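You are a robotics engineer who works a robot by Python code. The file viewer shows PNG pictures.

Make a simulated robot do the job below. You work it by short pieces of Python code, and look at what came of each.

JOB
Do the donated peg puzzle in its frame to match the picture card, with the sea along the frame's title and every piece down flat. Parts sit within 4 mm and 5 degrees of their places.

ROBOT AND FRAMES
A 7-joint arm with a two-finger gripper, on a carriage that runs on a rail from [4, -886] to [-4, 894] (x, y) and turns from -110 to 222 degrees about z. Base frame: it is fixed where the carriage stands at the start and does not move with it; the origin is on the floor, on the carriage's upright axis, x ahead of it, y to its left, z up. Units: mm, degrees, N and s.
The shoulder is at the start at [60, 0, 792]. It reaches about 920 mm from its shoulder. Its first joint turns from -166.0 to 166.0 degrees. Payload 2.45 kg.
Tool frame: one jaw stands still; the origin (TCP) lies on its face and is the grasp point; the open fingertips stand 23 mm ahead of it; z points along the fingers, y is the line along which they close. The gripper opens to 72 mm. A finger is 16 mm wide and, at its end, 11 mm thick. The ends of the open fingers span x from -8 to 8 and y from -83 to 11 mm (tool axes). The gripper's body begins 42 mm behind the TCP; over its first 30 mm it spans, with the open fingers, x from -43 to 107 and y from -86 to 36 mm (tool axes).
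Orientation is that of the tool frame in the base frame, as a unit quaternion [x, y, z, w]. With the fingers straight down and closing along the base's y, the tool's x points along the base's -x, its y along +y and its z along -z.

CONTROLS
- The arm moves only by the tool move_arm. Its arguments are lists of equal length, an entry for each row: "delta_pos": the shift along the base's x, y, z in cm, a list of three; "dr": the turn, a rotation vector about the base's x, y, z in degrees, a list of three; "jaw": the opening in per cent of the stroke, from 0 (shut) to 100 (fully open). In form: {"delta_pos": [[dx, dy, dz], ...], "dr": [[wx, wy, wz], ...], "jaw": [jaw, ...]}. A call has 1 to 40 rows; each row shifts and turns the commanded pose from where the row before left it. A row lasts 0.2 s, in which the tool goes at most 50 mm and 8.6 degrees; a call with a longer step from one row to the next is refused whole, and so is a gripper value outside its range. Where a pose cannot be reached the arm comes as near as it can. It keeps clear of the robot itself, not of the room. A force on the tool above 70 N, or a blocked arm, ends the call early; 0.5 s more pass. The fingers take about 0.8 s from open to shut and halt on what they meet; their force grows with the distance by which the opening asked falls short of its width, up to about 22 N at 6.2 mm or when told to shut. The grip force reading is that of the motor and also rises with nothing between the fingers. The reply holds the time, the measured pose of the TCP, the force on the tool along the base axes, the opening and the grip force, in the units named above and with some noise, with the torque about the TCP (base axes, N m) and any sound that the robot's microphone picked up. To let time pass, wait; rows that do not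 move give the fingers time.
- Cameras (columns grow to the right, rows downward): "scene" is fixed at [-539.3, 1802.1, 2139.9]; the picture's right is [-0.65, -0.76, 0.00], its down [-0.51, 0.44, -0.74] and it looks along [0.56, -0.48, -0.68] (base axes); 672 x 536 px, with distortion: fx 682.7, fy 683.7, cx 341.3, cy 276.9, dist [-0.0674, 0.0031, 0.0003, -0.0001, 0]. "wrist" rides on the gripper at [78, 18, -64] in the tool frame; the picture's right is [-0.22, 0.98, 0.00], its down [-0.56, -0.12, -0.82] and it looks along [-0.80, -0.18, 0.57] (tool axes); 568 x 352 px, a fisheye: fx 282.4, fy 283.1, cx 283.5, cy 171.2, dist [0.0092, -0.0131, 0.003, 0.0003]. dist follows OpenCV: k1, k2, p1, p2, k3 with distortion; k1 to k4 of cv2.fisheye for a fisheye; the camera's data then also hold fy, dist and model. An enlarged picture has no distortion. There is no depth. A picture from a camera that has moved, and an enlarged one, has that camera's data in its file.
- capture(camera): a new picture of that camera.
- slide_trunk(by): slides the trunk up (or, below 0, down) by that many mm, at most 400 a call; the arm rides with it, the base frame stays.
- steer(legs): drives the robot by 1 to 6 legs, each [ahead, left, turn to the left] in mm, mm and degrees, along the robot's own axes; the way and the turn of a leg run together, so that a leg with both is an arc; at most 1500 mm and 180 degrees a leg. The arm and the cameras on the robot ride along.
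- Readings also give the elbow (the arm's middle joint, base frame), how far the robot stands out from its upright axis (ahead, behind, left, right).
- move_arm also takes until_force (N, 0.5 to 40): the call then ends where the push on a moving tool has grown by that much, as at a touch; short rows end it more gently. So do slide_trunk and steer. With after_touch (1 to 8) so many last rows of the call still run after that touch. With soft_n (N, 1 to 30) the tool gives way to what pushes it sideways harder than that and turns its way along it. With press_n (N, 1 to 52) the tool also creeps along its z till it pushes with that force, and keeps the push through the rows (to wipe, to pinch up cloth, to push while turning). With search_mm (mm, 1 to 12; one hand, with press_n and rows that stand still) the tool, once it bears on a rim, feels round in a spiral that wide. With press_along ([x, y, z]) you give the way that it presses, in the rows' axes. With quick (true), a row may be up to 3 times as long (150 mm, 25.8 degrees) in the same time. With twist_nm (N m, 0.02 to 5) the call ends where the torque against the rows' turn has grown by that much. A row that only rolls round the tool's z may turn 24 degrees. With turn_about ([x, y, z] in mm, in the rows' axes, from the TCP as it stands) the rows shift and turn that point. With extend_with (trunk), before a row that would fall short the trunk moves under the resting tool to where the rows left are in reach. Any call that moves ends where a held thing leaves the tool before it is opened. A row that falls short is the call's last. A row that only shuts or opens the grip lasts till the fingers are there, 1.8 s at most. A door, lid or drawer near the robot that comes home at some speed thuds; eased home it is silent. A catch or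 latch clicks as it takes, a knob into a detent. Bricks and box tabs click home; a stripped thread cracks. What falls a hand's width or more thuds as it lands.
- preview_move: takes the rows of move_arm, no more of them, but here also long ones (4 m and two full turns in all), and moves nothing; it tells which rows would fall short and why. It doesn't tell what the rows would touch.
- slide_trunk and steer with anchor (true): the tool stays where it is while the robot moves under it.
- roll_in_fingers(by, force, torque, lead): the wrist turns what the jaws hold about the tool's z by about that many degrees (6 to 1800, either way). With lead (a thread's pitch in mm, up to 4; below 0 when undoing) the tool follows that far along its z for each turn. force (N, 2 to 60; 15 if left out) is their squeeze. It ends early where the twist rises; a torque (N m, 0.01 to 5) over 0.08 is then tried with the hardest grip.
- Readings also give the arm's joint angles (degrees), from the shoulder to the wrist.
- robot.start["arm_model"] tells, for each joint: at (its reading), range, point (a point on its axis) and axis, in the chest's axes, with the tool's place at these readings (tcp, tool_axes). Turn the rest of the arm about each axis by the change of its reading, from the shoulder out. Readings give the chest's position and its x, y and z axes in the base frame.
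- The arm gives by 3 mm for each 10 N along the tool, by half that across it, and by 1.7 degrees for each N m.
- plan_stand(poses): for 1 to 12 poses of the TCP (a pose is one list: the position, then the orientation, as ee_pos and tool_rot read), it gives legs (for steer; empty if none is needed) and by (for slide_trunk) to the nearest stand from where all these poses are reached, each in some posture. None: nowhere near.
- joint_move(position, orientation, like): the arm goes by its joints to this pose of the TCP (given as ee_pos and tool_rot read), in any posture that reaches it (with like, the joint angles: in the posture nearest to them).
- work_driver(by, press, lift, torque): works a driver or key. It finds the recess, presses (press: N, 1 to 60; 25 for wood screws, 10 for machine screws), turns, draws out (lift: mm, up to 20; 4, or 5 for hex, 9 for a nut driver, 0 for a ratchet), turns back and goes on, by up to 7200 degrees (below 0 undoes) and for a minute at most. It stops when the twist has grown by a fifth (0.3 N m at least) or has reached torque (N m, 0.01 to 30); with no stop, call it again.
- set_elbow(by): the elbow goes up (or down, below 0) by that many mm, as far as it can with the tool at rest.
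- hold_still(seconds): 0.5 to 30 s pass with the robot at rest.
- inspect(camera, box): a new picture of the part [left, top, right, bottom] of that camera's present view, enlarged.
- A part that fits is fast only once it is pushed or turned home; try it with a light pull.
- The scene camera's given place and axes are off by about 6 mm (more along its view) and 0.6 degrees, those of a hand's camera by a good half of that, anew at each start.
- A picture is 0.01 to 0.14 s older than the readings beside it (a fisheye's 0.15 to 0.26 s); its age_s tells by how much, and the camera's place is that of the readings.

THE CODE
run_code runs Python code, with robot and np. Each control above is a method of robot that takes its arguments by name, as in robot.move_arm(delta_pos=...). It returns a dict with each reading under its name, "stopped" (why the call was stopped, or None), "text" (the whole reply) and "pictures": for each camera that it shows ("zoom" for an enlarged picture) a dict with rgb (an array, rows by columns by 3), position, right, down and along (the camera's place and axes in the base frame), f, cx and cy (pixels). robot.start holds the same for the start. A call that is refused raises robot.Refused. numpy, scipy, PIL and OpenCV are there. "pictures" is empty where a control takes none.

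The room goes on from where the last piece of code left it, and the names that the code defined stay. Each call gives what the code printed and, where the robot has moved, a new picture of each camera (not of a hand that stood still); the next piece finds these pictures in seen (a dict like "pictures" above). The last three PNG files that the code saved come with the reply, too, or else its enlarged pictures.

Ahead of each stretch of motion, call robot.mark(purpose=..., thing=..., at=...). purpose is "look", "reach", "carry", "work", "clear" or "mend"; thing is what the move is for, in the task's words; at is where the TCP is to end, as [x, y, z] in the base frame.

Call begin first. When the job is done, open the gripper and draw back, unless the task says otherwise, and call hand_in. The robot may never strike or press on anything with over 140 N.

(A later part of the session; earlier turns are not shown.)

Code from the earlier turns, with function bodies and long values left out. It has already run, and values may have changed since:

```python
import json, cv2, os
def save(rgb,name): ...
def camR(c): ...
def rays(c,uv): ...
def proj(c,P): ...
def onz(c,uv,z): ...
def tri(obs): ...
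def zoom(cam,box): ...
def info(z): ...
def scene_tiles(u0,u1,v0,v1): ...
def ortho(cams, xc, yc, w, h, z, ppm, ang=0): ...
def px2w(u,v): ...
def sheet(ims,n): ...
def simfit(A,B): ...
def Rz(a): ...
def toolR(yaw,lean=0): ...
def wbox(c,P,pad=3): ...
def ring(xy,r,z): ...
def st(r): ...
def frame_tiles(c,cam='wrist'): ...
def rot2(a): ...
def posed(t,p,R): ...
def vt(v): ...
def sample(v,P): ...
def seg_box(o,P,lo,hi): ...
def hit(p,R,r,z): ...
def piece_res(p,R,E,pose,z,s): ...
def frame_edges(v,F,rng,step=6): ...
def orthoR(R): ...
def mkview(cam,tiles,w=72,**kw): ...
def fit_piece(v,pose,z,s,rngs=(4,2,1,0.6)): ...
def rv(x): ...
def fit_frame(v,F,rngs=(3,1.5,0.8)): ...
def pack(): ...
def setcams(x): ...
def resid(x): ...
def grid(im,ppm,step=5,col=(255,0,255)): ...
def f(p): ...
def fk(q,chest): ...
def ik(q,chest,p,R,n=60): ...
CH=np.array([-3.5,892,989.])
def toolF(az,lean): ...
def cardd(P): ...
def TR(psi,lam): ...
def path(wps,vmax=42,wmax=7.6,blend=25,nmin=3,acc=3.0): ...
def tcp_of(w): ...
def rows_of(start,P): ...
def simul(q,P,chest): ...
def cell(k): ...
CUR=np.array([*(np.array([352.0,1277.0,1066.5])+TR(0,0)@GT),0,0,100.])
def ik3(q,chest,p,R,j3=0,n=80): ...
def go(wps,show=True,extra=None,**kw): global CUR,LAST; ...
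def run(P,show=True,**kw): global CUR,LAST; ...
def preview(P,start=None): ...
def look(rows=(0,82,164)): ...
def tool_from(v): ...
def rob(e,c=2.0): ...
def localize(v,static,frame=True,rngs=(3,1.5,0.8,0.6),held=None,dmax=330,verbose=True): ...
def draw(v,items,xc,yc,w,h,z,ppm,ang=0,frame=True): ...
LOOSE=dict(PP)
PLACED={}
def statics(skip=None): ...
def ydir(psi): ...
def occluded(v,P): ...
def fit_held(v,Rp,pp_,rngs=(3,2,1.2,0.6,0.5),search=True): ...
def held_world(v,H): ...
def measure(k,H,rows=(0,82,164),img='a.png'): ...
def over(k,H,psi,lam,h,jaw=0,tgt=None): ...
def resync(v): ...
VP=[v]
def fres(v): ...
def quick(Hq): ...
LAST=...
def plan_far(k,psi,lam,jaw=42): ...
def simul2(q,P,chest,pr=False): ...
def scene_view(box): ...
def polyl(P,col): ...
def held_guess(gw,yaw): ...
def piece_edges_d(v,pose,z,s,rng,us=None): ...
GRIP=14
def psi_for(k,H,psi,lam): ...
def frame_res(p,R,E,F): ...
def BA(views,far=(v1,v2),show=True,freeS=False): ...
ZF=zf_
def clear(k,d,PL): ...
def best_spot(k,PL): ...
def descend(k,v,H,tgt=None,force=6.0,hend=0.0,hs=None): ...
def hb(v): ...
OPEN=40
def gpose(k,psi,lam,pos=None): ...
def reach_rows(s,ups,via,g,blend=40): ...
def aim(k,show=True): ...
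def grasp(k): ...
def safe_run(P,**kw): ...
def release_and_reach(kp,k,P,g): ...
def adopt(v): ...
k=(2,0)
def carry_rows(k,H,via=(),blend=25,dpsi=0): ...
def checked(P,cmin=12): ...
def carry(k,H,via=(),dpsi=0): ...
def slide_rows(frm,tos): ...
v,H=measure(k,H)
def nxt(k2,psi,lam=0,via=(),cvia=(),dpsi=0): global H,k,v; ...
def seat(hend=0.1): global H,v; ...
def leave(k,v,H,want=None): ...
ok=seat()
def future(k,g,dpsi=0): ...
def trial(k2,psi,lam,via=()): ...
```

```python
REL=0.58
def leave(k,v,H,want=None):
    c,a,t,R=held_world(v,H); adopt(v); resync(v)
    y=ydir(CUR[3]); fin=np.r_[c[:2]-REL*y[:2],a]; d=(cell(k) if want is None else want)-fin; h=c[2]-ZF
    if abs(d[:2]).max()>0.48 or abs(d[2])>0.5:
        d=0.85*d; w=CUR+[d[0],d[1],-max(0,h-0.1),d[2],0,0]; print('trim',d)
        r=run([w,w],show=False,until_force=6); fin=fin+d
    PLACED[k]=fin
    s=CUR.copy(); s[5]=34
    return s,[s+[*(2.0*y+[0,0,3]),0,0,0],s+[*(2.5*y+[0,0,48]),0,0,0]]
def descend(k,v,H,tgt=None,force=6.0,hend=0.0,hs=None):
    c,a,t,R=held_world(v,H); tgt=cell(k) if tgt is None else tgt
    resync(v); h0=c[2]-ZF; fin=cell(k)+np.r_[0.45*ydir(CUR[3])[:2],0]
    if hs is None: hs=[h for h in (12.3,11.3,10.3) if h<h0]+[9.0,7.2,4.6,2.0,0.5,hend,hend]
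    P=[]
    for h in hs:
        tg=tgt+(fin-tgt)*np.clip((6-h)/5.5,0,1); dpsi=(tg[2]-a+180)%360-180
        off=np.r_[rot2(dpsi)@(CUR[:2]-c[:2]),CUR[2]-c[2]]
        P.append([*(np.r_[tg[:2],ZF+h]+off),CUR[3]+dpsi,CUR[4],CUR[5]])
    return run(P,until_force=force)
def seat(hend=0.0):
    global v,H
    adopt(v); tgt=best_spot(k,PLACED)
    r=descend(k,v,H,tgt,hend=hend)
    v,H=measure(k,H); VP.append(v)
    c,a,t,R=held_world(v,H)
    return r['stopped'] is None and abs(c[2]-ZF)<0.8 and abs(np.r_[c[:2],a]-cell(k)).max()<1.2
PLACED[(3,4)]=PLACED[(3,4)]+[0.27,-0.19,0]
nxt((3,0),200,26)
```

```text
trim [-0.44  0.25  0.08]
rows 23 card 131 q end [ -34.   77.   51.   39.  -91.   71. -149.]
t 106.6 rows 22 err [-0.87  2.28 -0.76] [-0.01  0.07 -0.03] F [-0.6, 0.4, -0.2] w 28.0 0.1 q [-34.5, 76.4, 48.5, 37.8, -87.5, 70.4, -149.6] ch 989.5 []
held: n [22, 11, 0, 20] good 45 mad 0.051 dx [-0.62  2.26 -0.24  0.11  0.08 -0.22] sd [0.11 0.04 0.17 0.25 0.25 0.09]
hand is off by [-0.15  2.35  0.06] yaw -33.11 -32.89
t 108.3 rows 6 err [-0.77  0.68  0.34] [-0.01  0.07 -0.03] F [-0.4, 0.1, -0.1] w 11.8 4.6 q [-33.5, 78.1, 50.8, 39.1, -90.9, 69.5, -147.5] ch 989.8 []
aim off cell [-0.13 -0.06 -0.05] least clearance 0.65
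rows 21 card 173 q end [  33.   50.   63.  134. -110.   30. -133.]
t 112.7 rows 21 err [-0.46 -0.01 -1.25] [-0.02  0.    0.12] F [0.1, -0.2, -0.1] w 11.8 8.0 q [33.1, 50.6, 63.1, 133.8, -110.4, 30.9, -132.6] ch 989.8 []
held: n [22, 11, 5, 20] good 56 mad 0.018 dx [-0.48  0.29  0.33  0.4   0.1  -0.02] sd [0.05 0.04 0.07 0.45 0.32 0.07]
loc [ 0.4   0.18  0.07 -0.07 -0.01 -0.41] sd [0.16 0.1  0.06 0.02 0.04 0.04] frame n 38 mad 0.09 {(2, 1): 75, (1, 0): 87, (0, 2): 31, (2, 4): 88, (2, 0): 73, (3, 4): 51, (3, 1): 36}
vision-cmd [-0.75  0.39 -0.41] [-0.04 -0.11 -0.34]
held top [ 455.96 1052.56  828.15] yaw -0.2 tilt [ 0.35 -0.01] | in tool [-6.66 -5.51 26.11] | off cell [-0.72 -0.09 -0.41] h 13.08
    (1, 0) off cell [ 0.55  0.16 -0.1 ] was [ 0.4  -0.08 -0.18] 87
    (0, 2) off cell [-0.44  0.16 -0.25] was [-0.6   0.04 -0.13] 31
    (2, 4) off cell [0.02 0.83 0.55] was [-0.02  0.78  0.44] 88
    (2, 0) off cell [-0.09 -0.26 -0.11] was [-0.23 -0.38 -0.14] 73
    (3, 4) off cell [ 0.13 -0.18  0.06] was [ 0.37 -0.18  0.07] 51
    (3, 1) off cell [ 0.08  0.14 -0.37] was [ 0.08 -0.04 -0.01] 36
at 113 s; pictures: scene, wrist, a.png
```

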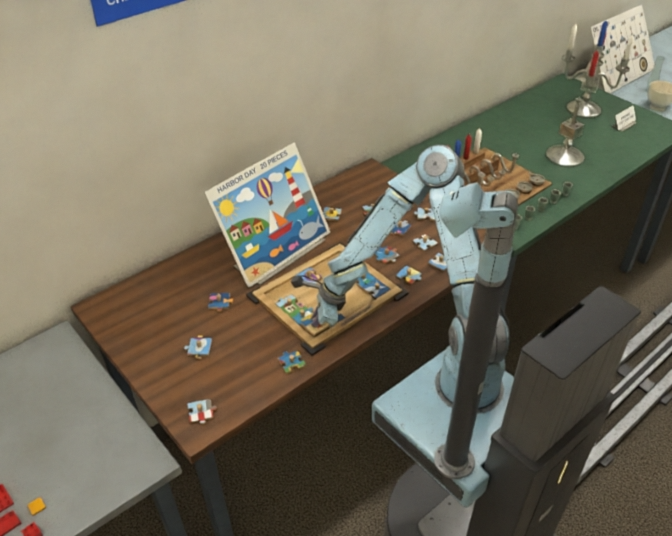

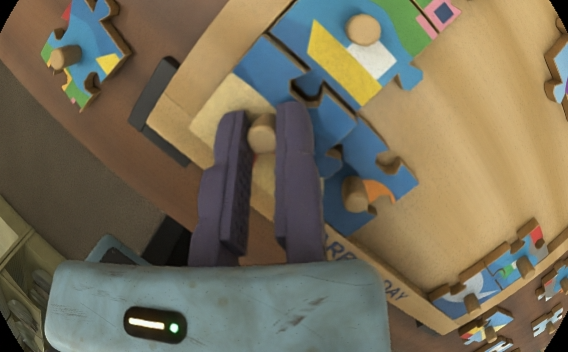

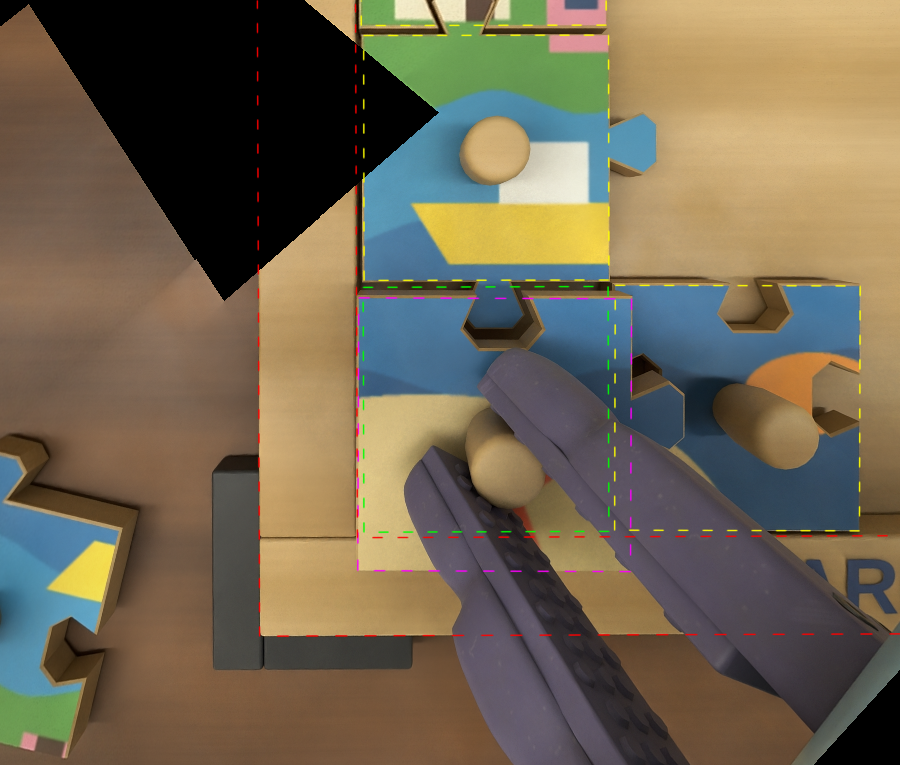

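```python
ok=seat(); print(ok)
for psi in (165,140): trial((2,1),psi,0)
```

```text
aim off cell [-0.01  0.06 -0.11] least clearance 0.62
t 114.8 rows 10 err [ 0.29 -0.63  0.04] [-0.02  0.   -0.28] F [-0.3, 1.2, 0.2] w 11.8 7.5 q [32.5, 52.5, 62.0, 133.7, -114.4, 31.7, -130.5] ch 989.8 []
held: n [22, 11, 5, 22] good 60 mad 0.011 dx [-0.03  0.01  0.05  0.06 -0.1   0.01] sd [0.05 0.04 0.07 0.44 0.31 0.07]
loc [-0.17  0.38 -0.24 -0.01 -0.01  0.06] sd [0.16 0.09 0.06 0.02 0.04 0.04] frame n 25 mad 0.08 {(2, 1): 73, (1, 0): 83, (0, 2): 22, (2, 4): 88, (2, 0): 78, (3, 4): 42, (3, 1): 44}
vision-cmd [ 0.13 -0.79  0.86] [-0.04 -0.11 -0.26]
held top [ 457.22 1051.58  815.86] yaw 0.29 tilt [ 0.41 -0.11] | in tool [-6.69 -5.5  26.17] | off cell [ 0.55 -1.07  0.09] h 0.79
    (1, 0) off cell [ 0.51  0.21 -0.12] was [ 0.53  0.14 -0.11] 83
    (0, 2) off cell [-0.45  0.2  -0.25] was [-0.5   0.12 -0.18] 22
    (2, 4) off cell [-0.08  0.85  0.54] was [-0.02  0.78  0.44] 88
    (2, 0) off cell [ 0.17 -0.42  0.19] was [-0.11 -0.27 -0.11] 78
    (3, 4) off cell [ 0.03 -0.11  0.07] was [ 0.37 -0.18  0.07] 42
    (3, 1) off cell [ 0.36 -0.49  0.03] was [ 0.08  0.12 -0.35] 44
True
(2, 1) 165 0 rows 20 28 grasp [  3.  53.  58. 119. -80.  57. -85.] place [ 11.  43.  34. 113. -51.  43.  39.] err 0.0 0.0 card 200 152 | every row is in reach
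(2, 1) 140 0 rows 23 28 grasp [  3.  53.  59. 119. -80.  58. -59.] place [ 12.  43.  36. 113. -53.  44.  65.] err 0.0 0.0 card 189 149 | every row is in reach
at 115 s; pictures: scene, wrist, a.png
```

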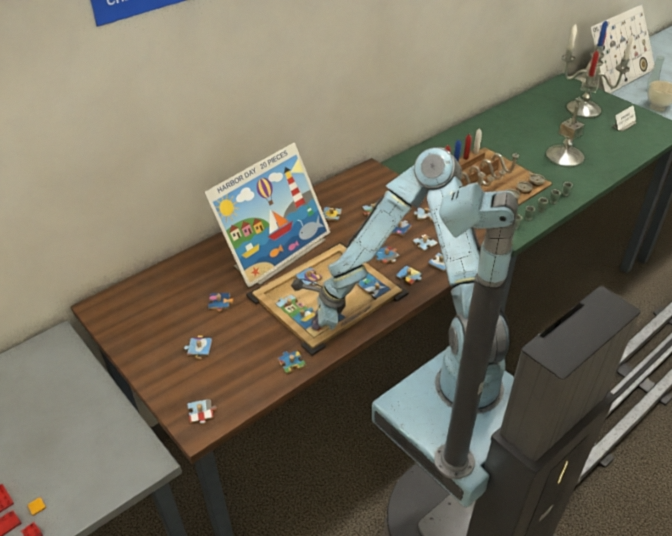

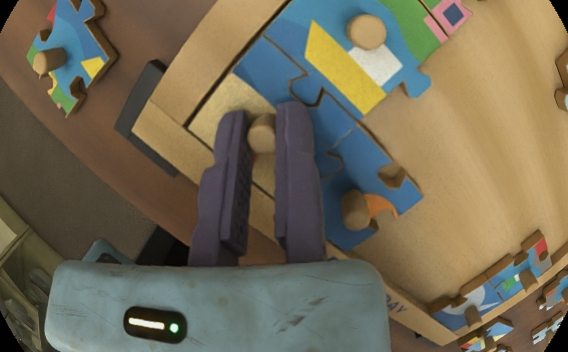

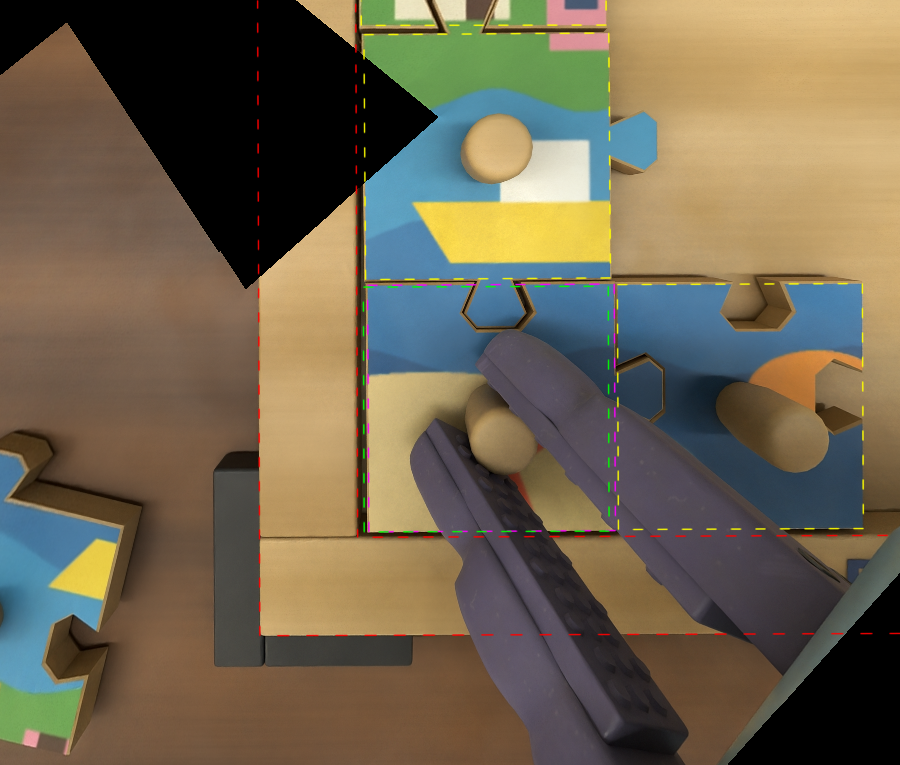

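```python
nxt((2,1),165)
```

```text
trim [-0.07  0.62 -0.08]
rows 19 card 200 q end [  4.  51.  60. 119. -77.  59. -88.]
t 119.8 rows 18 err [ 0.31  0.68 -0.58] [ 0.11 -0.01  0.18] F [0.2, -0.5, 0.5] w 27.7 0.0 q [4.6, 50.9, 60.6, 118.8, -77.1, 59.0, -87.7] ch 989.6 []
held: n [10, 22, 22, 19] good 69 mad 0.03 dx [-1.3   0.43 -0.26 -0.03  0.03 -0.03] sd [0.09 0.04 0.14 0.17 0.12 0.08]
hand is off by [ 1.37  0.08 -0.26] yaw 166.36 166.38
t 121.6 rows 6 err [-0.69  1.68  0.62] [0.01 0.11 0.18] F [-0.7, -0.4, 0.7] w 11.9 5.3 q [3.3, 52.6, 58.3, 119.4, -79.4, 56.8, -84.9] ch 989.6 []
aim off cell [ 0.38 -0.46  0.1 ] least clearance 0.79
rows 30 card 154 q end [ 12.  41.  35. 113. -49.  44.  37.]
t 127.7 rows 30 err [-1.66 -0.68 -0.98] [ 0.23 -0.12  0.02] F [0.3, 0.3, -1.4] w 11.9 8.0 q [12.8, 41.4, 36.1, 113.1, -50.3, 44.2, 37.8] ch 988.4 []
held: n [0, 10, 22, 20] good 51 mad 0.009 dx [-0.18  0.3  -0.46 -0.04  0.23  0.37] sd [0.08 0.03 0.2  0.18 0.49 0.08]
loc [-0.03 -0.32 -0.15  0.09 -0.06 -0.12] sd [0.1  0.09 0.05 0.01 0.02 0.02] frame n 203 mad 0.08 {(3, 2): 66, (1, 0): 84, (0, 2): 4, (2, 4): 80, (2, 0): 74, (3, 4): 61, (3, 1): 47, (3, 0): 61}
vision-cmd [-2.06 -1.99 -0.49] [ 0.21 -0.08  0.01]
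held top [511.41 994.8  829.03] yaw 0.68 tilt [0.16 0.15] | in tool [ 0.22 -5.5  26.84] | off cell [-1.46 -2.05  0.48] h 13.96
    (1, 0) off cell [ 0.63  0.13 -0.25] was [ 0.51  0.2  -0.12] 84
    (0, 2) off cell [-0.41  0.17 -0.24] was [-0.47  0.17 -0.2 ] 4
    (2, 4) off cell [-0.09  0.62  0.5 ] was [-0.02  0.78  0.44] 80
    (2, 0) off cell [ 0.43 -0.25 -0.06] was [ 0.14 -0.41  0.18] 74
    (3, 4) off cell [ 0.02 -0.29 -0.01] was [ 0.37 -0.18  0.07] 61
    (3, 1) off cell [ 0.33 -0.6   0.17] was [ 0.33 -0.44  0.01] 47
    (3, 0) off cell [0.06 0.14 0.29] was [ 0.01 -0.11  0.01] 61
at 128 s; pictures: scene, wrist, a.png
```

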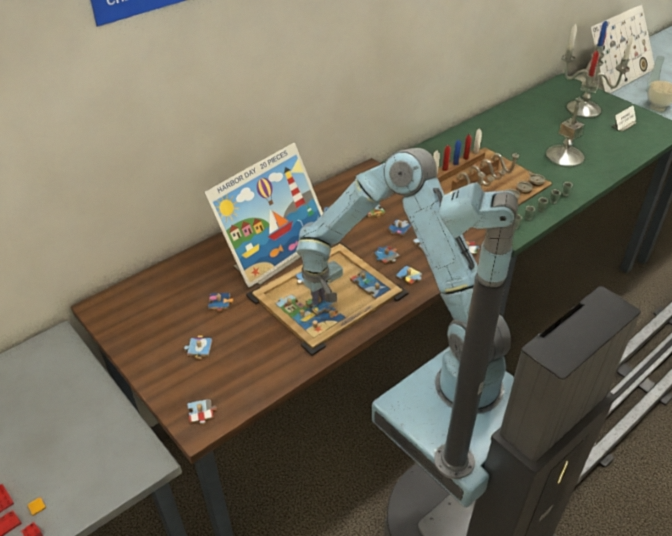

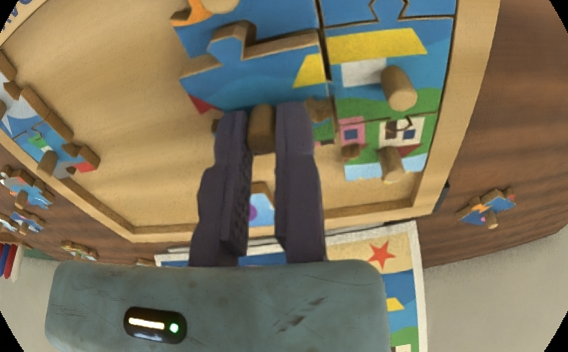

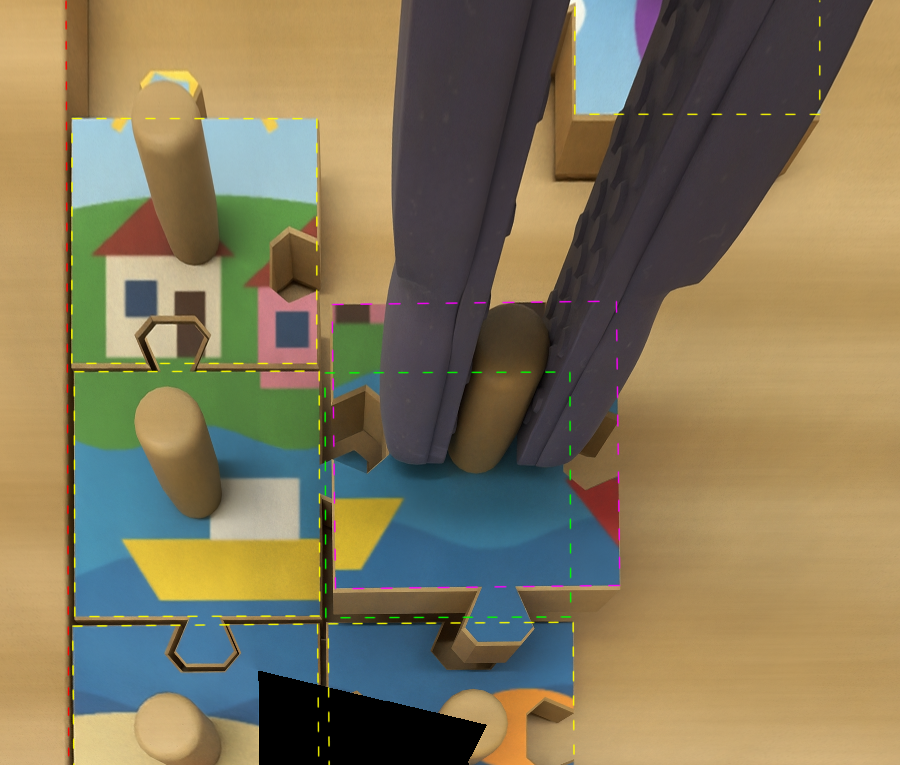

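```python
ok=seat(); print(ok)
for psi in (75,85): trial((3,2),psi,0)
```

```text
aim off cell [ 0.43 -0.42  0.09] least clearance 0.81
t 129.9 rows 10 err [ 0.57  2.47 -0.41] [ 0.23 -0.    0.04] F [-0.9, 0.6, -0.4] w 11.9 8.1 q [11.4, 42.8, 34.5, 113.0, -51.0, 42.4, 40.0] ch 988.4 []
held: n [0, 10, 22, 10] good 41 mad 0.005 dx [-0.02 -0.02  0.06  0.    0.12  0.03] sd [0.08 0.06 0.2  0.32 0.5  0.18]
loc [-0.4  -1.03 -0.17 -0.06 -0.05 -0.04] sd [0.1  0.08 0.05 0.01 0.02 0.03] frame n 152 mad 0.07 {(3, 2): 66, (1, 0): 80, (0, 2): 8, (2, 4): 81, (2, 0): 74, (3, 4): 41, (3, 1): 66, (3, 0): 52}
vision-cmd [-0.26  0.62 -0.01] [ 0.2  -0.09  0.02]
held top [512.66 997.95 814.98] yaw 0.24 tilt [0.16 0.26] | in tool [ 0.2  -5.52 26.9 ] | off cell [-0.21  1.1   0.04] h -0.09
    (1, 0) off cell [ 0.81  0.09 -0.22] was [ 0.62  0.13 -0.24] 80
    (0, 2) off cell [-0.34  0.01 -0.19] was [-0.47  0.17 -0.2 ] 8
    (2, 4) off cell [0.1  0.67 0.52] was [-0.02  0.78  0.44] 81
    (2, 0) off cell [ 0.27  0.72 -0.29] was [ 0.41 -0.25 -0.06] 74
    (3, 4) off cell [ 0.22 -0.24 -0.04] was [ 0.37 -0.18  0.07] 41
    (3, 1) off cell [-0.16  0.1   0.98] was [ 0.33 -0.59  0.15] 66
    (3, 0) off cell [0.15 0.18 0.18] was [0.06 0.12 0.28] 52
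True
(3, 2) 75 0 rows 21 26 grasp [-14.  75.  41.  37. -67.  91. -64.] place [ 11.  35.  22. 125. -38.  29.  95.] err 0.0 0.0 card 2 2 | every row is in reach
(3, 2) 85 0 rows 23 26 grasp [-14.  75.  42.  38. -68.  91. -74.] place [ 12.  35.  24. 125. -40.  30.  87.] err 0.0 0.0 card 1 4 | every row is in reach
at 130 s; pictures: scene, wrist, a.png
```

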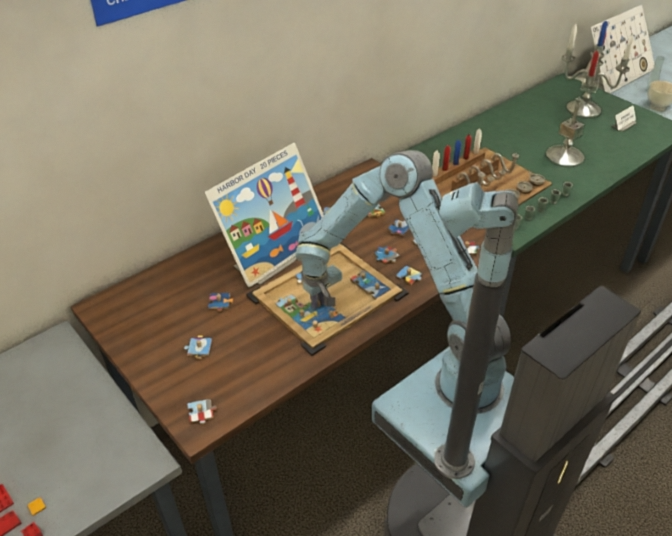

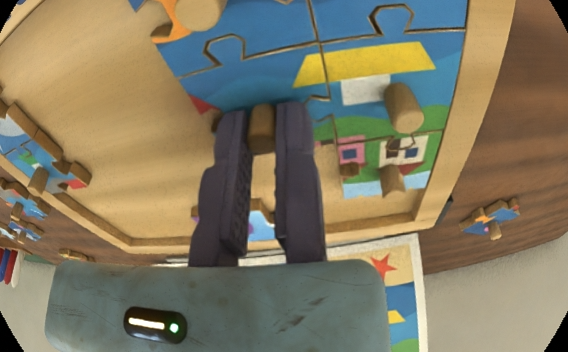

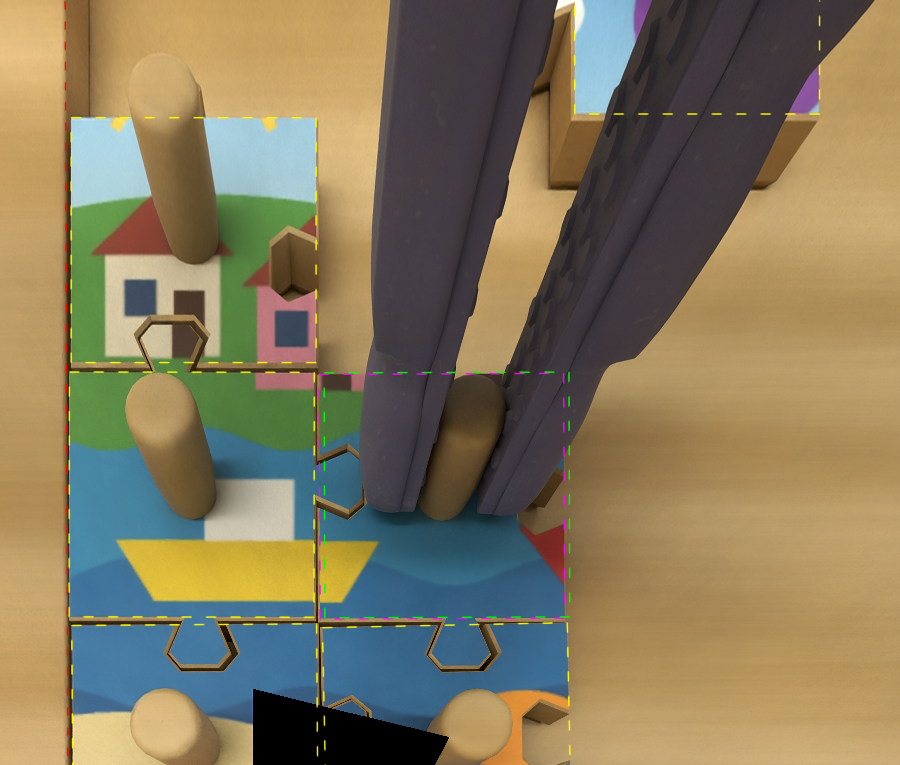

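```python
BODY=np.array([[x,y,z] for x in (-25,25) for y in (-86,-55,-25,5,36) for z in (-42,-75)]+[[x,y,z] for x in (45,75,107) for y in (-2,38) for z in (-42,-90)],float)
def simul(q,P,chest):
    Q=[];em=0;cd=1e9
    for w in P:
        p,R=tcp_of(w); q,e=ik(q,chest,p,R); Q.append(q); em=max(em,e)
        pts=fk(q,chest)[2]
        cd=min(cd,cardd(np.linspace(pts[3],pts[5],12)).min()-55,cardd(np.linspace(pts[5],p-R[:,2]*75,8)).min()-45,cardd(BODY@R.T+p).min(),cardd(w[:3]-[0,0,15]).min()-42)
    return np.array(Q),em,cd
src=open('lib6.py').read(); exec(src[src.index('def clear'):src.index('def descend')].replace('1.05-disp','0.95-disp').replace('0.8+(disp','0.6+(disp').replace('0.9+0.91','0.7+0.91'))
for psi in (55,65,75,85):
    trial((3,2),psi,0,via=[[620,1170,885,psi*0.7,0,OPEN]])
```

```text
(3, 2) 55 0 rows 20 26 grasp [-15.  75.  38.  35. -65.  91. -45.] place [  8.  34.  19. 125. -33.  28. 111.] err 0.0 0.0 card 20 17 | every row is in reach
(3, 2) 65 0 rows 21 26 grasp [-15.  75.  39.  36. -66.  91. -55.] place [  9.  34.  21. 125. -36.  29. 103.] err 0.0 0.0 card 27 19 | every row is in reach
(3, 2) 75 0 rows 22 26 grasp [-14.  75.  41.  37. -67.  91. -64.] place [ 11.  35.  23. 125. -38.  29.  95.] err 0.0 0.0 card 33 17 | every row is in reach
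(3, 2) 85 0 rows 23 26 grasp [-14.  75.  42.  38. -68.  91. -74.] place [ 12.  35.  24. 125. -41.  30.  87.] err 0.0 0.0 card 36 22 | every row is in reach
at 130 s; pictures: scene, wrist
```

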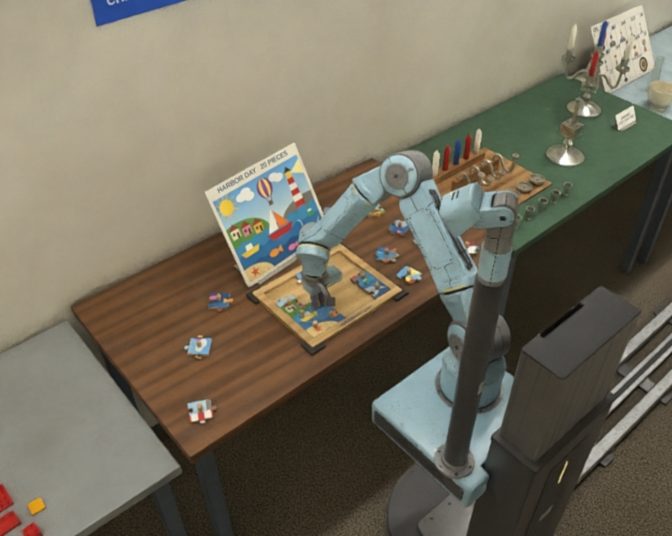

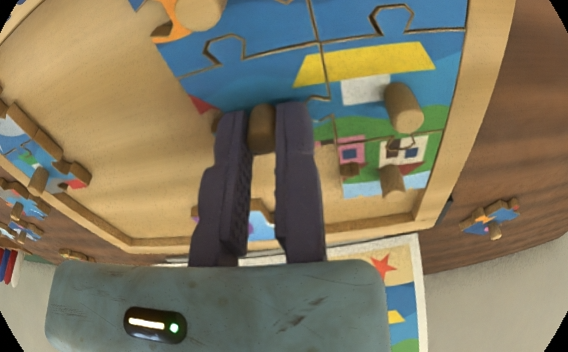

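```python
def leave(k,v,H,want=None):
    c,a,t,R=held_world(v,H); adopt(v); resync(v)
    y=ydir(CUR[3]); fin=np.r_[c[:2]-REL*y[:2],a]; d=(cell(k) if want is None else want)-fin; h=c[2]-ZF
    if abs(d[:2]).max()>0.6 or abs(d[2])>0.6:
        d=0.85*d; w=CUR+[d[0],d[1],-max(0,h-0.1),d[2],0,0]; print('trim',d)
        r=run([w,w],show=False,until_force=6); fin=fin+d
    PLACED[k]=fin
    s=CUR.copy(); s[5]=34
    return s,[s+[*(2.0*y+[0,0,3]),0,0,0],s+[*(2.5*y+[0,0,48]),0,0,0]]
nxt((3,2),85,via=[(620,1175)],cvia=[(620,1170)])
```

```text
rows 22 card 43 q end [-14.  74.  41.  37. -68.  93. -75.]
t 134.9 rows 21 err [-0.24  0.22 -0.28] [0.09 0.24 0.22] F [0.2, 0.1, 0.0] w 28.9 0.1 q [-14.5, 73.6, 39.0, 35.8, -66.0, 93.5, -76.4] ch 988.5 []
held: n [11, 9, 22, 22] good 64 mad 0.012 dx [-0.3   1.59 -0.33 -0.09  0.13 -0.1 ] sd [0.07 0.05 0.11 0.13 0.18 0.09]
hand is off by [ 1.56 -0.44 -0.33] yaw 141.38 141.48
t 136.9 rows 6 err [0.36 2.02 1.02] [0.01 0.16 0.06] F [-0.5, 0.6, -0.6] w 11.9 7.7 q [-14.3, 74.7, 39.0, 36.9, -65.6, 90.9, -74.7] ch 988.4 []
aim off cell [ 0.56 -0.21  0.49] least clearance 0.55
rows 28 card 37 q end [ 10.  33.  21. 125. -34.  31.  80.]
t 142.6 rows 28 err [-1.95  1.62  0.72] [-0.51  0.01  0.4 ] F [-0.4, 0.4, -1.0] w 11.9 7.6 q [11.7, 33.0, 24.4, 125.0, -38.1, 32.1, 83.4] ch 987.9 []
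held: n [11, 2, 22, 22] good 57 mad 0.006 dx [-0.33  0.31  0.91 -0.12  0.1   0.21] sd [0.06 0.04 0.07 0.14 0.17 0.07]
loc [-0.64  0.29 -0.25 -0.02  0.05 -0.  ] sd [0.09 0.14 0.08 0.02 0.02 0.03] frame n 103 mad 0.14 {(0, 4): 22, (1, 0): 42, (0, 2): 78, (2, 4): 23, (2, 0): 44, (3, 4): 38, (3, 1): 54, (3, 0): 19, (2, 1): 75}
vision-cmd [-2.53  1.86  0.33] [-0.41  0.06  0.32]
held top [455.53 941.99 828.52] yaw 1.23 tilt [-0.53  0.16] | in tool [ 0.07 -5.49 28.21] | off cell [-1.54  1.34  1.03] h 13.45
    (1, 0) off cell [ 0.59  0.14 -0.23] was [ 0.79  0.1  -0.22] 42
    (0, 2) off cell [-0.51  0.15 -0.06] was [-0.47  0.17 -0.2 ] 78
    (2, 4) off cell [-0.18  0.6   0.46] was [-0.02  0.78  0.44] 23
    (2, 0) off cell [ 0.09  0.77 -0.35] was [ 0.29  0.7  -0.29] 44
    (3, 4) off cell [-0.15 -0.41 -0.15] was [ 0.37 -0.18  0.07] 38
    (3, 1) off cell [-0.33  0.21  0.91] was [-0.11  0.06  0.96] 54
    (3, 0) off cell [0.04 0.27 0.18] was [0.14 0.18 0.19] 19
    (2, 1) off cell [-0.44  0.66 -0.1 ] was [-0.23  0.52  0.04] 75
at 143 s; pictures: scene, wrist, a.png
```

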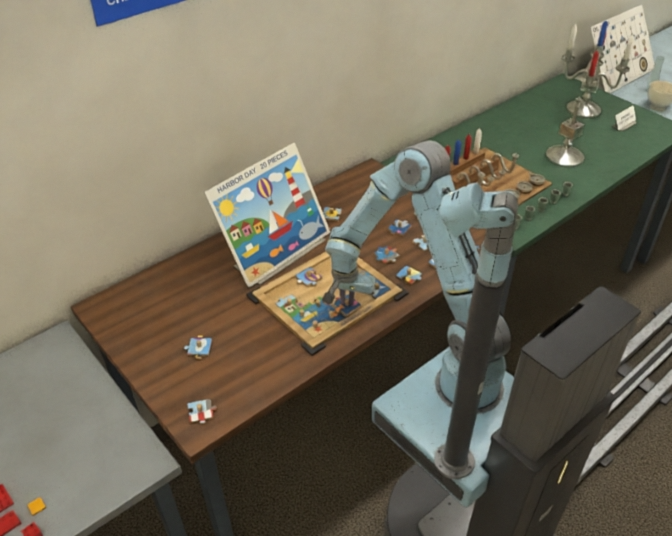

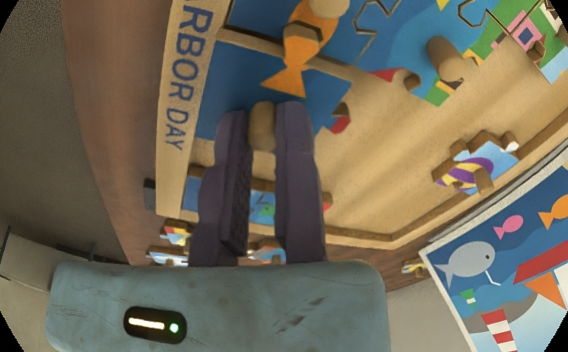

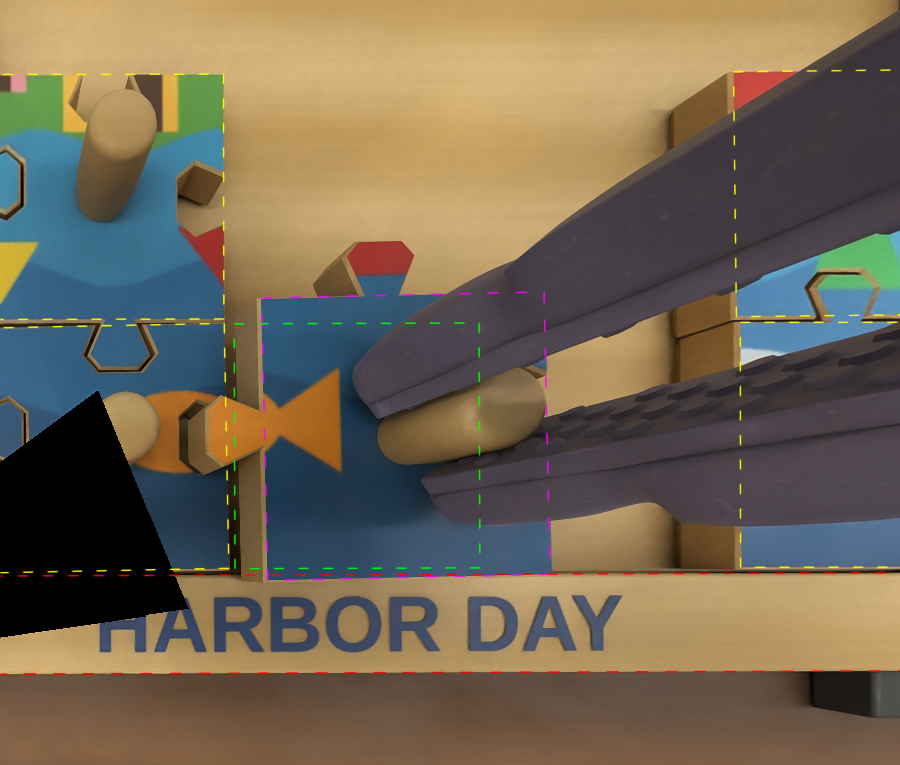

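```python
ok=seat(); print('seated',ok)
if ok:
    os.replace('a.png','seated.png')
    nxt((0,3),-60)
```

```text
aim off cell [ 0.37 -0.09  0.52] least clearance 0.58
t 144.8 rows 10 err [ 2.11  0.54 -0.18] [-0.16 -0.05 -0.01] F [0.5, 0.5, 0.2] w 11.9 8.3 q [10.5, 34.6, 22.5, 125.0, -38.2, 29.6, 85.8] ch 987.9 []
held: n [11, 2, 22, 22] good 57 mad 0.004 dx [-0.01 -0.01  0.01  0.15  0.09  0.08] sd [0.06 0.04 0.07 0.14 0.17 0.07]
loc [-0.61 -0.02  0.09 -0.06  0.05  0.02] sd [0.09 0.13 0.07 0.03 0.02 0.03] frame n 85 mad 0.14 {(1, 0): 41, (0, 2): 80, (2, 4): 20, (2, 0): 43, (3, 4): 33, (3, 1): 65, (3, 0): 22, (2, 1): 73}
vision-cmd [ 0.64 -0.13  0.04] [-0.16 -0.19  0.02]
held top [458.19 940.79 815.09] yaw -0.02 tilt [-0.12 -0.  ] | in tool [ 0.06 -5.49 28.22] | off cell [ 1.12  0.14 -0.22] h 0.02
    (1, 0) off cell [ 0.49  0.18 -0.27] was [ 0.64  0.14 -0.23] 41
    (0, 2) off cell [-0.55  0.22 -0.12] was [-0.47  0.17 -0.2 ] 80
    (2, 4) off cell [-0.19  0.61  0.58] was [-0.02  0.78  0.44] 20
    (2, 0) off cell [-0.01  0.83 -0.33] was [ 0.12  0.76 -0.34] 43
    (3, 4) off cell [-0.19 -0.33 -0.06] was [ 0.37 -0.18  0.07] 33
    (3, 1) off cell [0.1  0.15 0.98] was [-0.32  0.18  0.91] 65
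    (3, 0) off cell [-0.05  0.31  0.15] was [0.07 0.24 0.18] 22
    (2, 1) off cell [-0.24  0.76  0.38] was [-0.43  0.64 -0.1 ] 73
seated True
trim [-0.54  0.15  0.19]
rows 21 card 138 q end [-31.  68.  22.  44. -46.  84.  82.]
t 150.1 rows 20 err [1.92 0.25 0.12] [0.06 0.1  0.41] F [-0.6, -0.6, -0.5] w 27.5 0.0 q [-30.8, 68.0, 21.4, 43.6, -45.3, 84.4, 81.7] ch 989.6 []
held: n [22, 20, 22, 21] good 79 mad 0.012 dx [ 0.33 -0.97 -0.98 -0.08 -0.03 -0.25] sd [0.08 0.04 0.12 0.12 0.12 0.08]
hand is off by [ 1.01  0.2  -0.98] yaw -131.82 -131.57
t 151.8 rows 6 err [-0.28 -0.05  1.72] [0.06 0.1  0.25] F [-0.1, -0.6, -0.4] w 12.2 6.0 q [-30.7, 69.0, 21.4, 44.7, -44.7, 81.8, 83.1] ch 989.6 []
aim off cell [-0.53 -0.07 -0.01] least clearance 0.57
rows 27 card 60 q end [ 28.  54.  45.  92. -62.  63. -56.]
t 157.3 rows 27 err [ 0.65 -0.15  1.62] [0.25 0.04 0.01] F [-1.1, 0.6, -0.2] w 12.2 7.9 q [28.0, 53.9, 45.5, 91.8, -62.1, 63.4, -55.8] ch 989.7 []
held: n [11, 21, 22, 11] good 58 mad 0.009 dx [-0.13  0.34  0.87 -0.3   0.11  0.07] sd [0.08 0.03 0.09 0.19 0.18 0.08]
loc [ 0.65 -0.77 -1.62  0.04 -0.04 -0.06] sd [0.15 0.13 0.11 0.03 0.04 0.03] frame n 82 mad 0.06 {(1, 0): 57, (0, 2): 29, (2, 4): 34, (2, 0): 58, (3, 1): 37, (3, 0): 45, (2, 1): 74, (3, 2): 44}
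vision-cmd [ 1.17 -2.62  0.18] [ 0.25  0.18 -0.01]
held top [625.54 882.9  828.36] yaw 0.26 tilt [-0.05  0.29] | in tool [ 0.27 -5.46 28.17] | off cell [ 0.27 -2.34  0.05] h 13.28
    (1, 0) off cell [ 0.46 -0.13 -0.29] was [ 0.53  0.17 -0.26] 57
    (0, 2) off cell [-0.44 -0.04 -0.2 ] was [-0.47  0.17 -0.2 ] 29
    (2, 4) off cell [-0.16  0.63  0.4 ] was [-0.02  0.78  0.44] 34
    (2, 0) off cell [ 0.04  0.46 -0.29] was [ 0.01  0.82 -0.33] 58
    (3, 1) off cell [0.18 0.22 0.35] was [0.08 0.15 0.97] 37
    (3, 0) off cell [0.1  0.43 0.18] was [-0.02  0.29  0.17] 45
    (2, 1) off cell [-0.22  0.69  0.28] was [-0.25  0.74  0.37] 74
    (3, 2) off cell [-0.19  0.47 -0.15] was [ 0.1  -0.03 -0.03] 44
at 157 s; pictures: scene, wrist, seated.png, a.png
```

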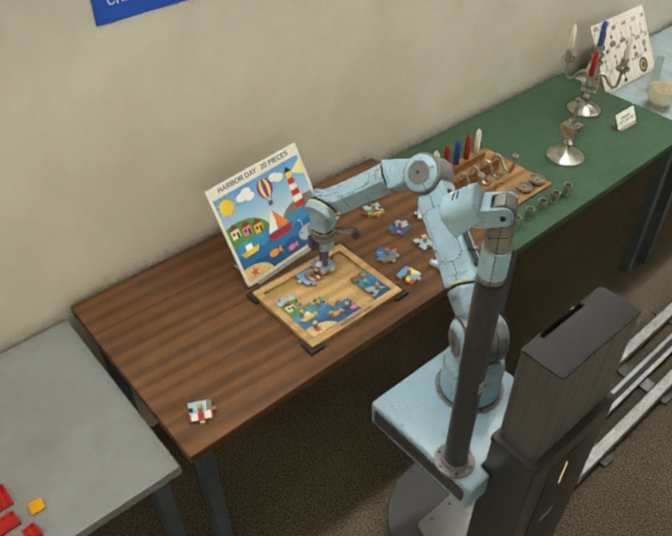

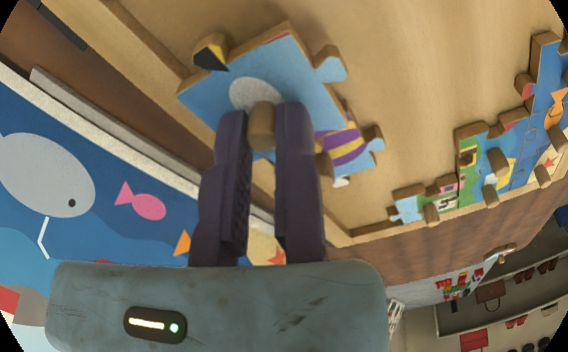

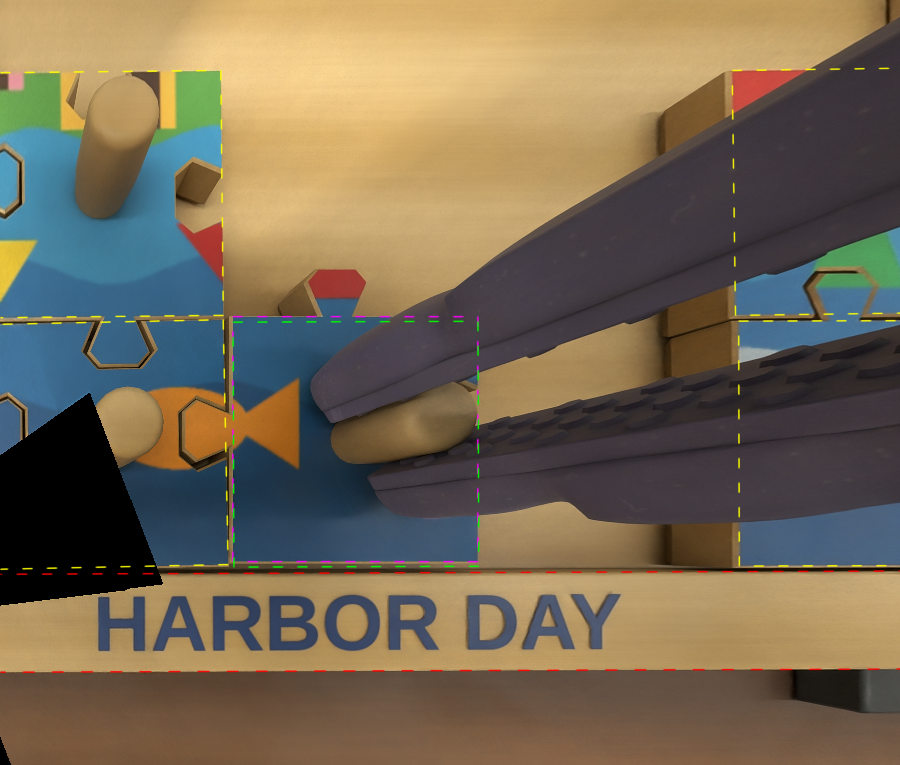

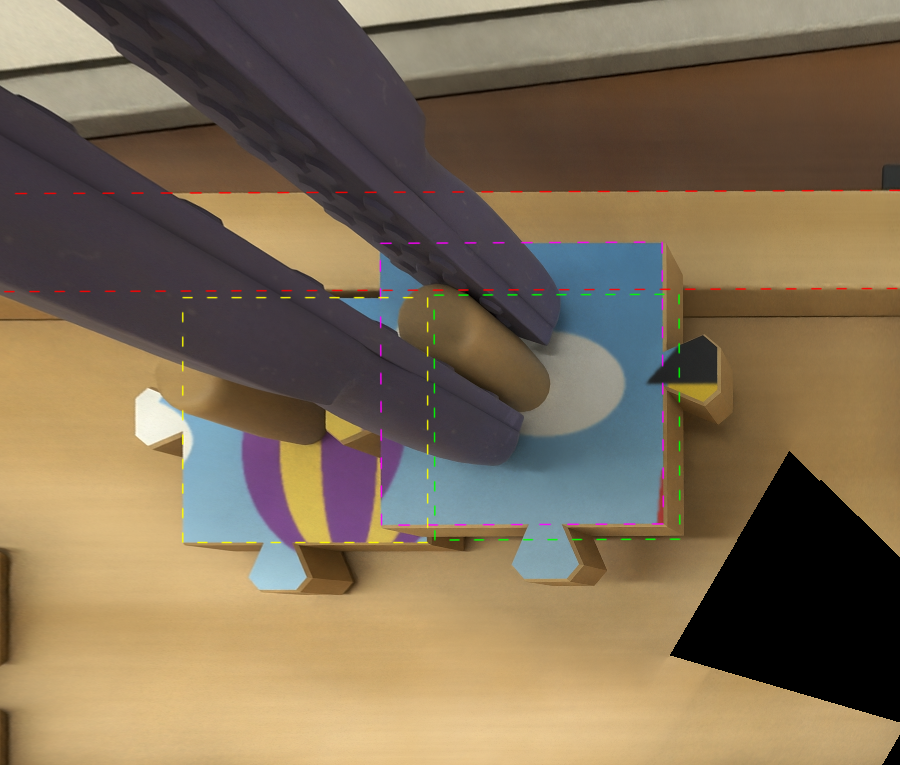

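```python
def step(k2,psi,lam=0,**kw):
    ok=seat(); print('seated',ok)
    if ok:
        os.replace('a.png','seated.png'); nxt(k2,psi,lam,**kw)
step((1,4),65)
```

```text
aim off cell [-0.51 -0.22 -0.03] least clearance 0.58
t 159.5 rows 10 err [-1.59  1.33  0.35] [0.25 0.04 0.06] F [-0.1, -0.2, -1.1] w 12.2 8.0 q [27.5, 54.9, 44.7, 92.3, -62.6, 61.8, -54.4] ch 989.7 []
held: n [11, 21, 22, 11] good 58 mad 0.01 dx [ 0.    0.01 -0.02  0.01  0.06  0.  ] sd [0.08 0.03 0.09 0.2  0.18 0.08]
loc [ 0.97 -0.91 -0.26  0.   -0.07  0.01] sd [0.12 0.12 0.09 0.03 0.03 0.03] frame n 74 mad 0.08 {(1, 0): 53, (0, 2): 49, (2, 4): 27, (2, 0): 51, (3, 1): 33, (3, 0): 44, (2, 1): 65, (3, 2): 44}
vision-cmd [-0.38 -0.24  0.72] [0.23 0.1  0.03]
held top [624.46 885.19 815.8 ] yaw 0.24 tilt [-0.07  0.26] | in tool [ 0.27 -5.45 28.16] | off cell [-0.81 -0.05  0.04] h 0.72
    (1, 0) off cell [ 0.46 -0.16 -0.24] was [ 0.53  0.17 -0.26] 53
    (0, 2) off cell [-0.48  0.07 -0.23] was [-0.44 -0.01 -0.2 ] 49
    (2, 4) off cell [-0.26  0.59  0.38] was [-0.13  0.66  0.41] 27
    (2, 0) off cell [ 0.02  0.46 -0.32] was [ 0.01  0.82 -0.33] 51
    (3, 1) off cell [0.1  0.24 0.36] was [0.08 0.15 0.97] 33
    (3, 0) off cell [0.05 0.59 0.17] was [-0.02  0.29  0.17] 44
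    (2, 1) off cell [-0.28  0.64  0.27] was [-0.25  0.74  0.37] 65
    (3, 2) off cell [-0.28  0.56 -0.2 ] was [-0.15  0.31 -0.13] 44
seated True
rows 25 card 56 q end [-37.  63.  43.  66. -64.  77.  -7.]
t 165.0 rows 24 err [-0.38  2.65 -0.08] [ 0.16 -0.04 -0.  ] F [0.5, -0.3, 0.5] w 28.8 0.0 q [-36.9, 63.2, 42.6, 65.8, -63.5, 77.1, -7.0] ch 989.6 []
held: n [15, 22, 22, 22] good 81 mad 0.037 dx [ 1.08 -1.43 -0.01  0.07  0.26  0.02] sd [0.08 0.04 0.12 0.15 0.11 0.07]
hand is off by [-0.84  1.58 -0.01] yaw 65.05 65.03
t 166.7 rows 6 err [ 0.02  0.45 -0.28] [ 0.1   0.06 -0.  ] F [-0.6, -0.6, 0.5] w 12.3 5.3 q [-36.9, 64.8, 42.0, 66.3, -63.5, 74.9, -5.9] ch 989.6 []
aim off cell [0.03 0.74 0.04] least clearance 0.53
rows 25 card 125 q end [ 30.  45.  34. 103. -49.  50.  10.]
t 171.8 rows 25 err [-0.48  1.41  0.72] [-0.    0.11  0.15] F [-0.8, -0.5, 0.2] w 12.3 8.1 q [30.6, 45.5, 36.0, 102.9, -50.6, 51.3, 11.0] ch 989.4 []
held: n [5, 11, 22, 22] good 60 mad 0.012 dx [ 0.61  0.37 -0.7   0.59  0.43  0.15] sd [0.07 0.02 0.07 0.17 0.12 0.07]
loc [ 0.02 -1.12 -0.82  0.02 -0.06  0.03] sd [0.1  0.08 0.07 0.02 0.03 0.03] frame n 113 mad 0.19 {(0, 4): 31, (2, 3): 78, (3, 3): 82, (1, 0): 22, (0, 2): 70, (2, 4): 57, (3, 4): 22, (2, 1): 19, (0, 3): 73}
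vision-cmd [-1.04 -0.82  0.55] [0.01 0.05 0.26]
held top [567.85 829.34 830.33] yaw 0.66 tilt [0.59 0.49] | in tool [ 1.01 -5.43 26.6 ] | off cell [-1.62  0.29  0.45] h 15.25
    (1, 0) off cell [ 0.52  0.05 -0.31] was [ 0.53  0.17 -0.26] 22
    (0, 2) off cell [-0.45  0.23 -0.15] was [-0.47  0.06 -0.23] 70
    (2, 4) off cell [-0.09  0.57  0.54] was [-0.23  0.6   0.39] 57
    (3, 4) off cell [-0.02 -0.32 -0.21] was [ 0.37 -0.18  0.07] 22
    (2, 1) off cell [-0.22  0.69  0.35] was [-0.25  0.74  0.37] 19
    (0, 3) off cell [-0.31 -0.1   0.11] was [-0.26 -0.23  0.04] 73
at 172 s; pictures: scene, wrist, seated.png, a.png
```

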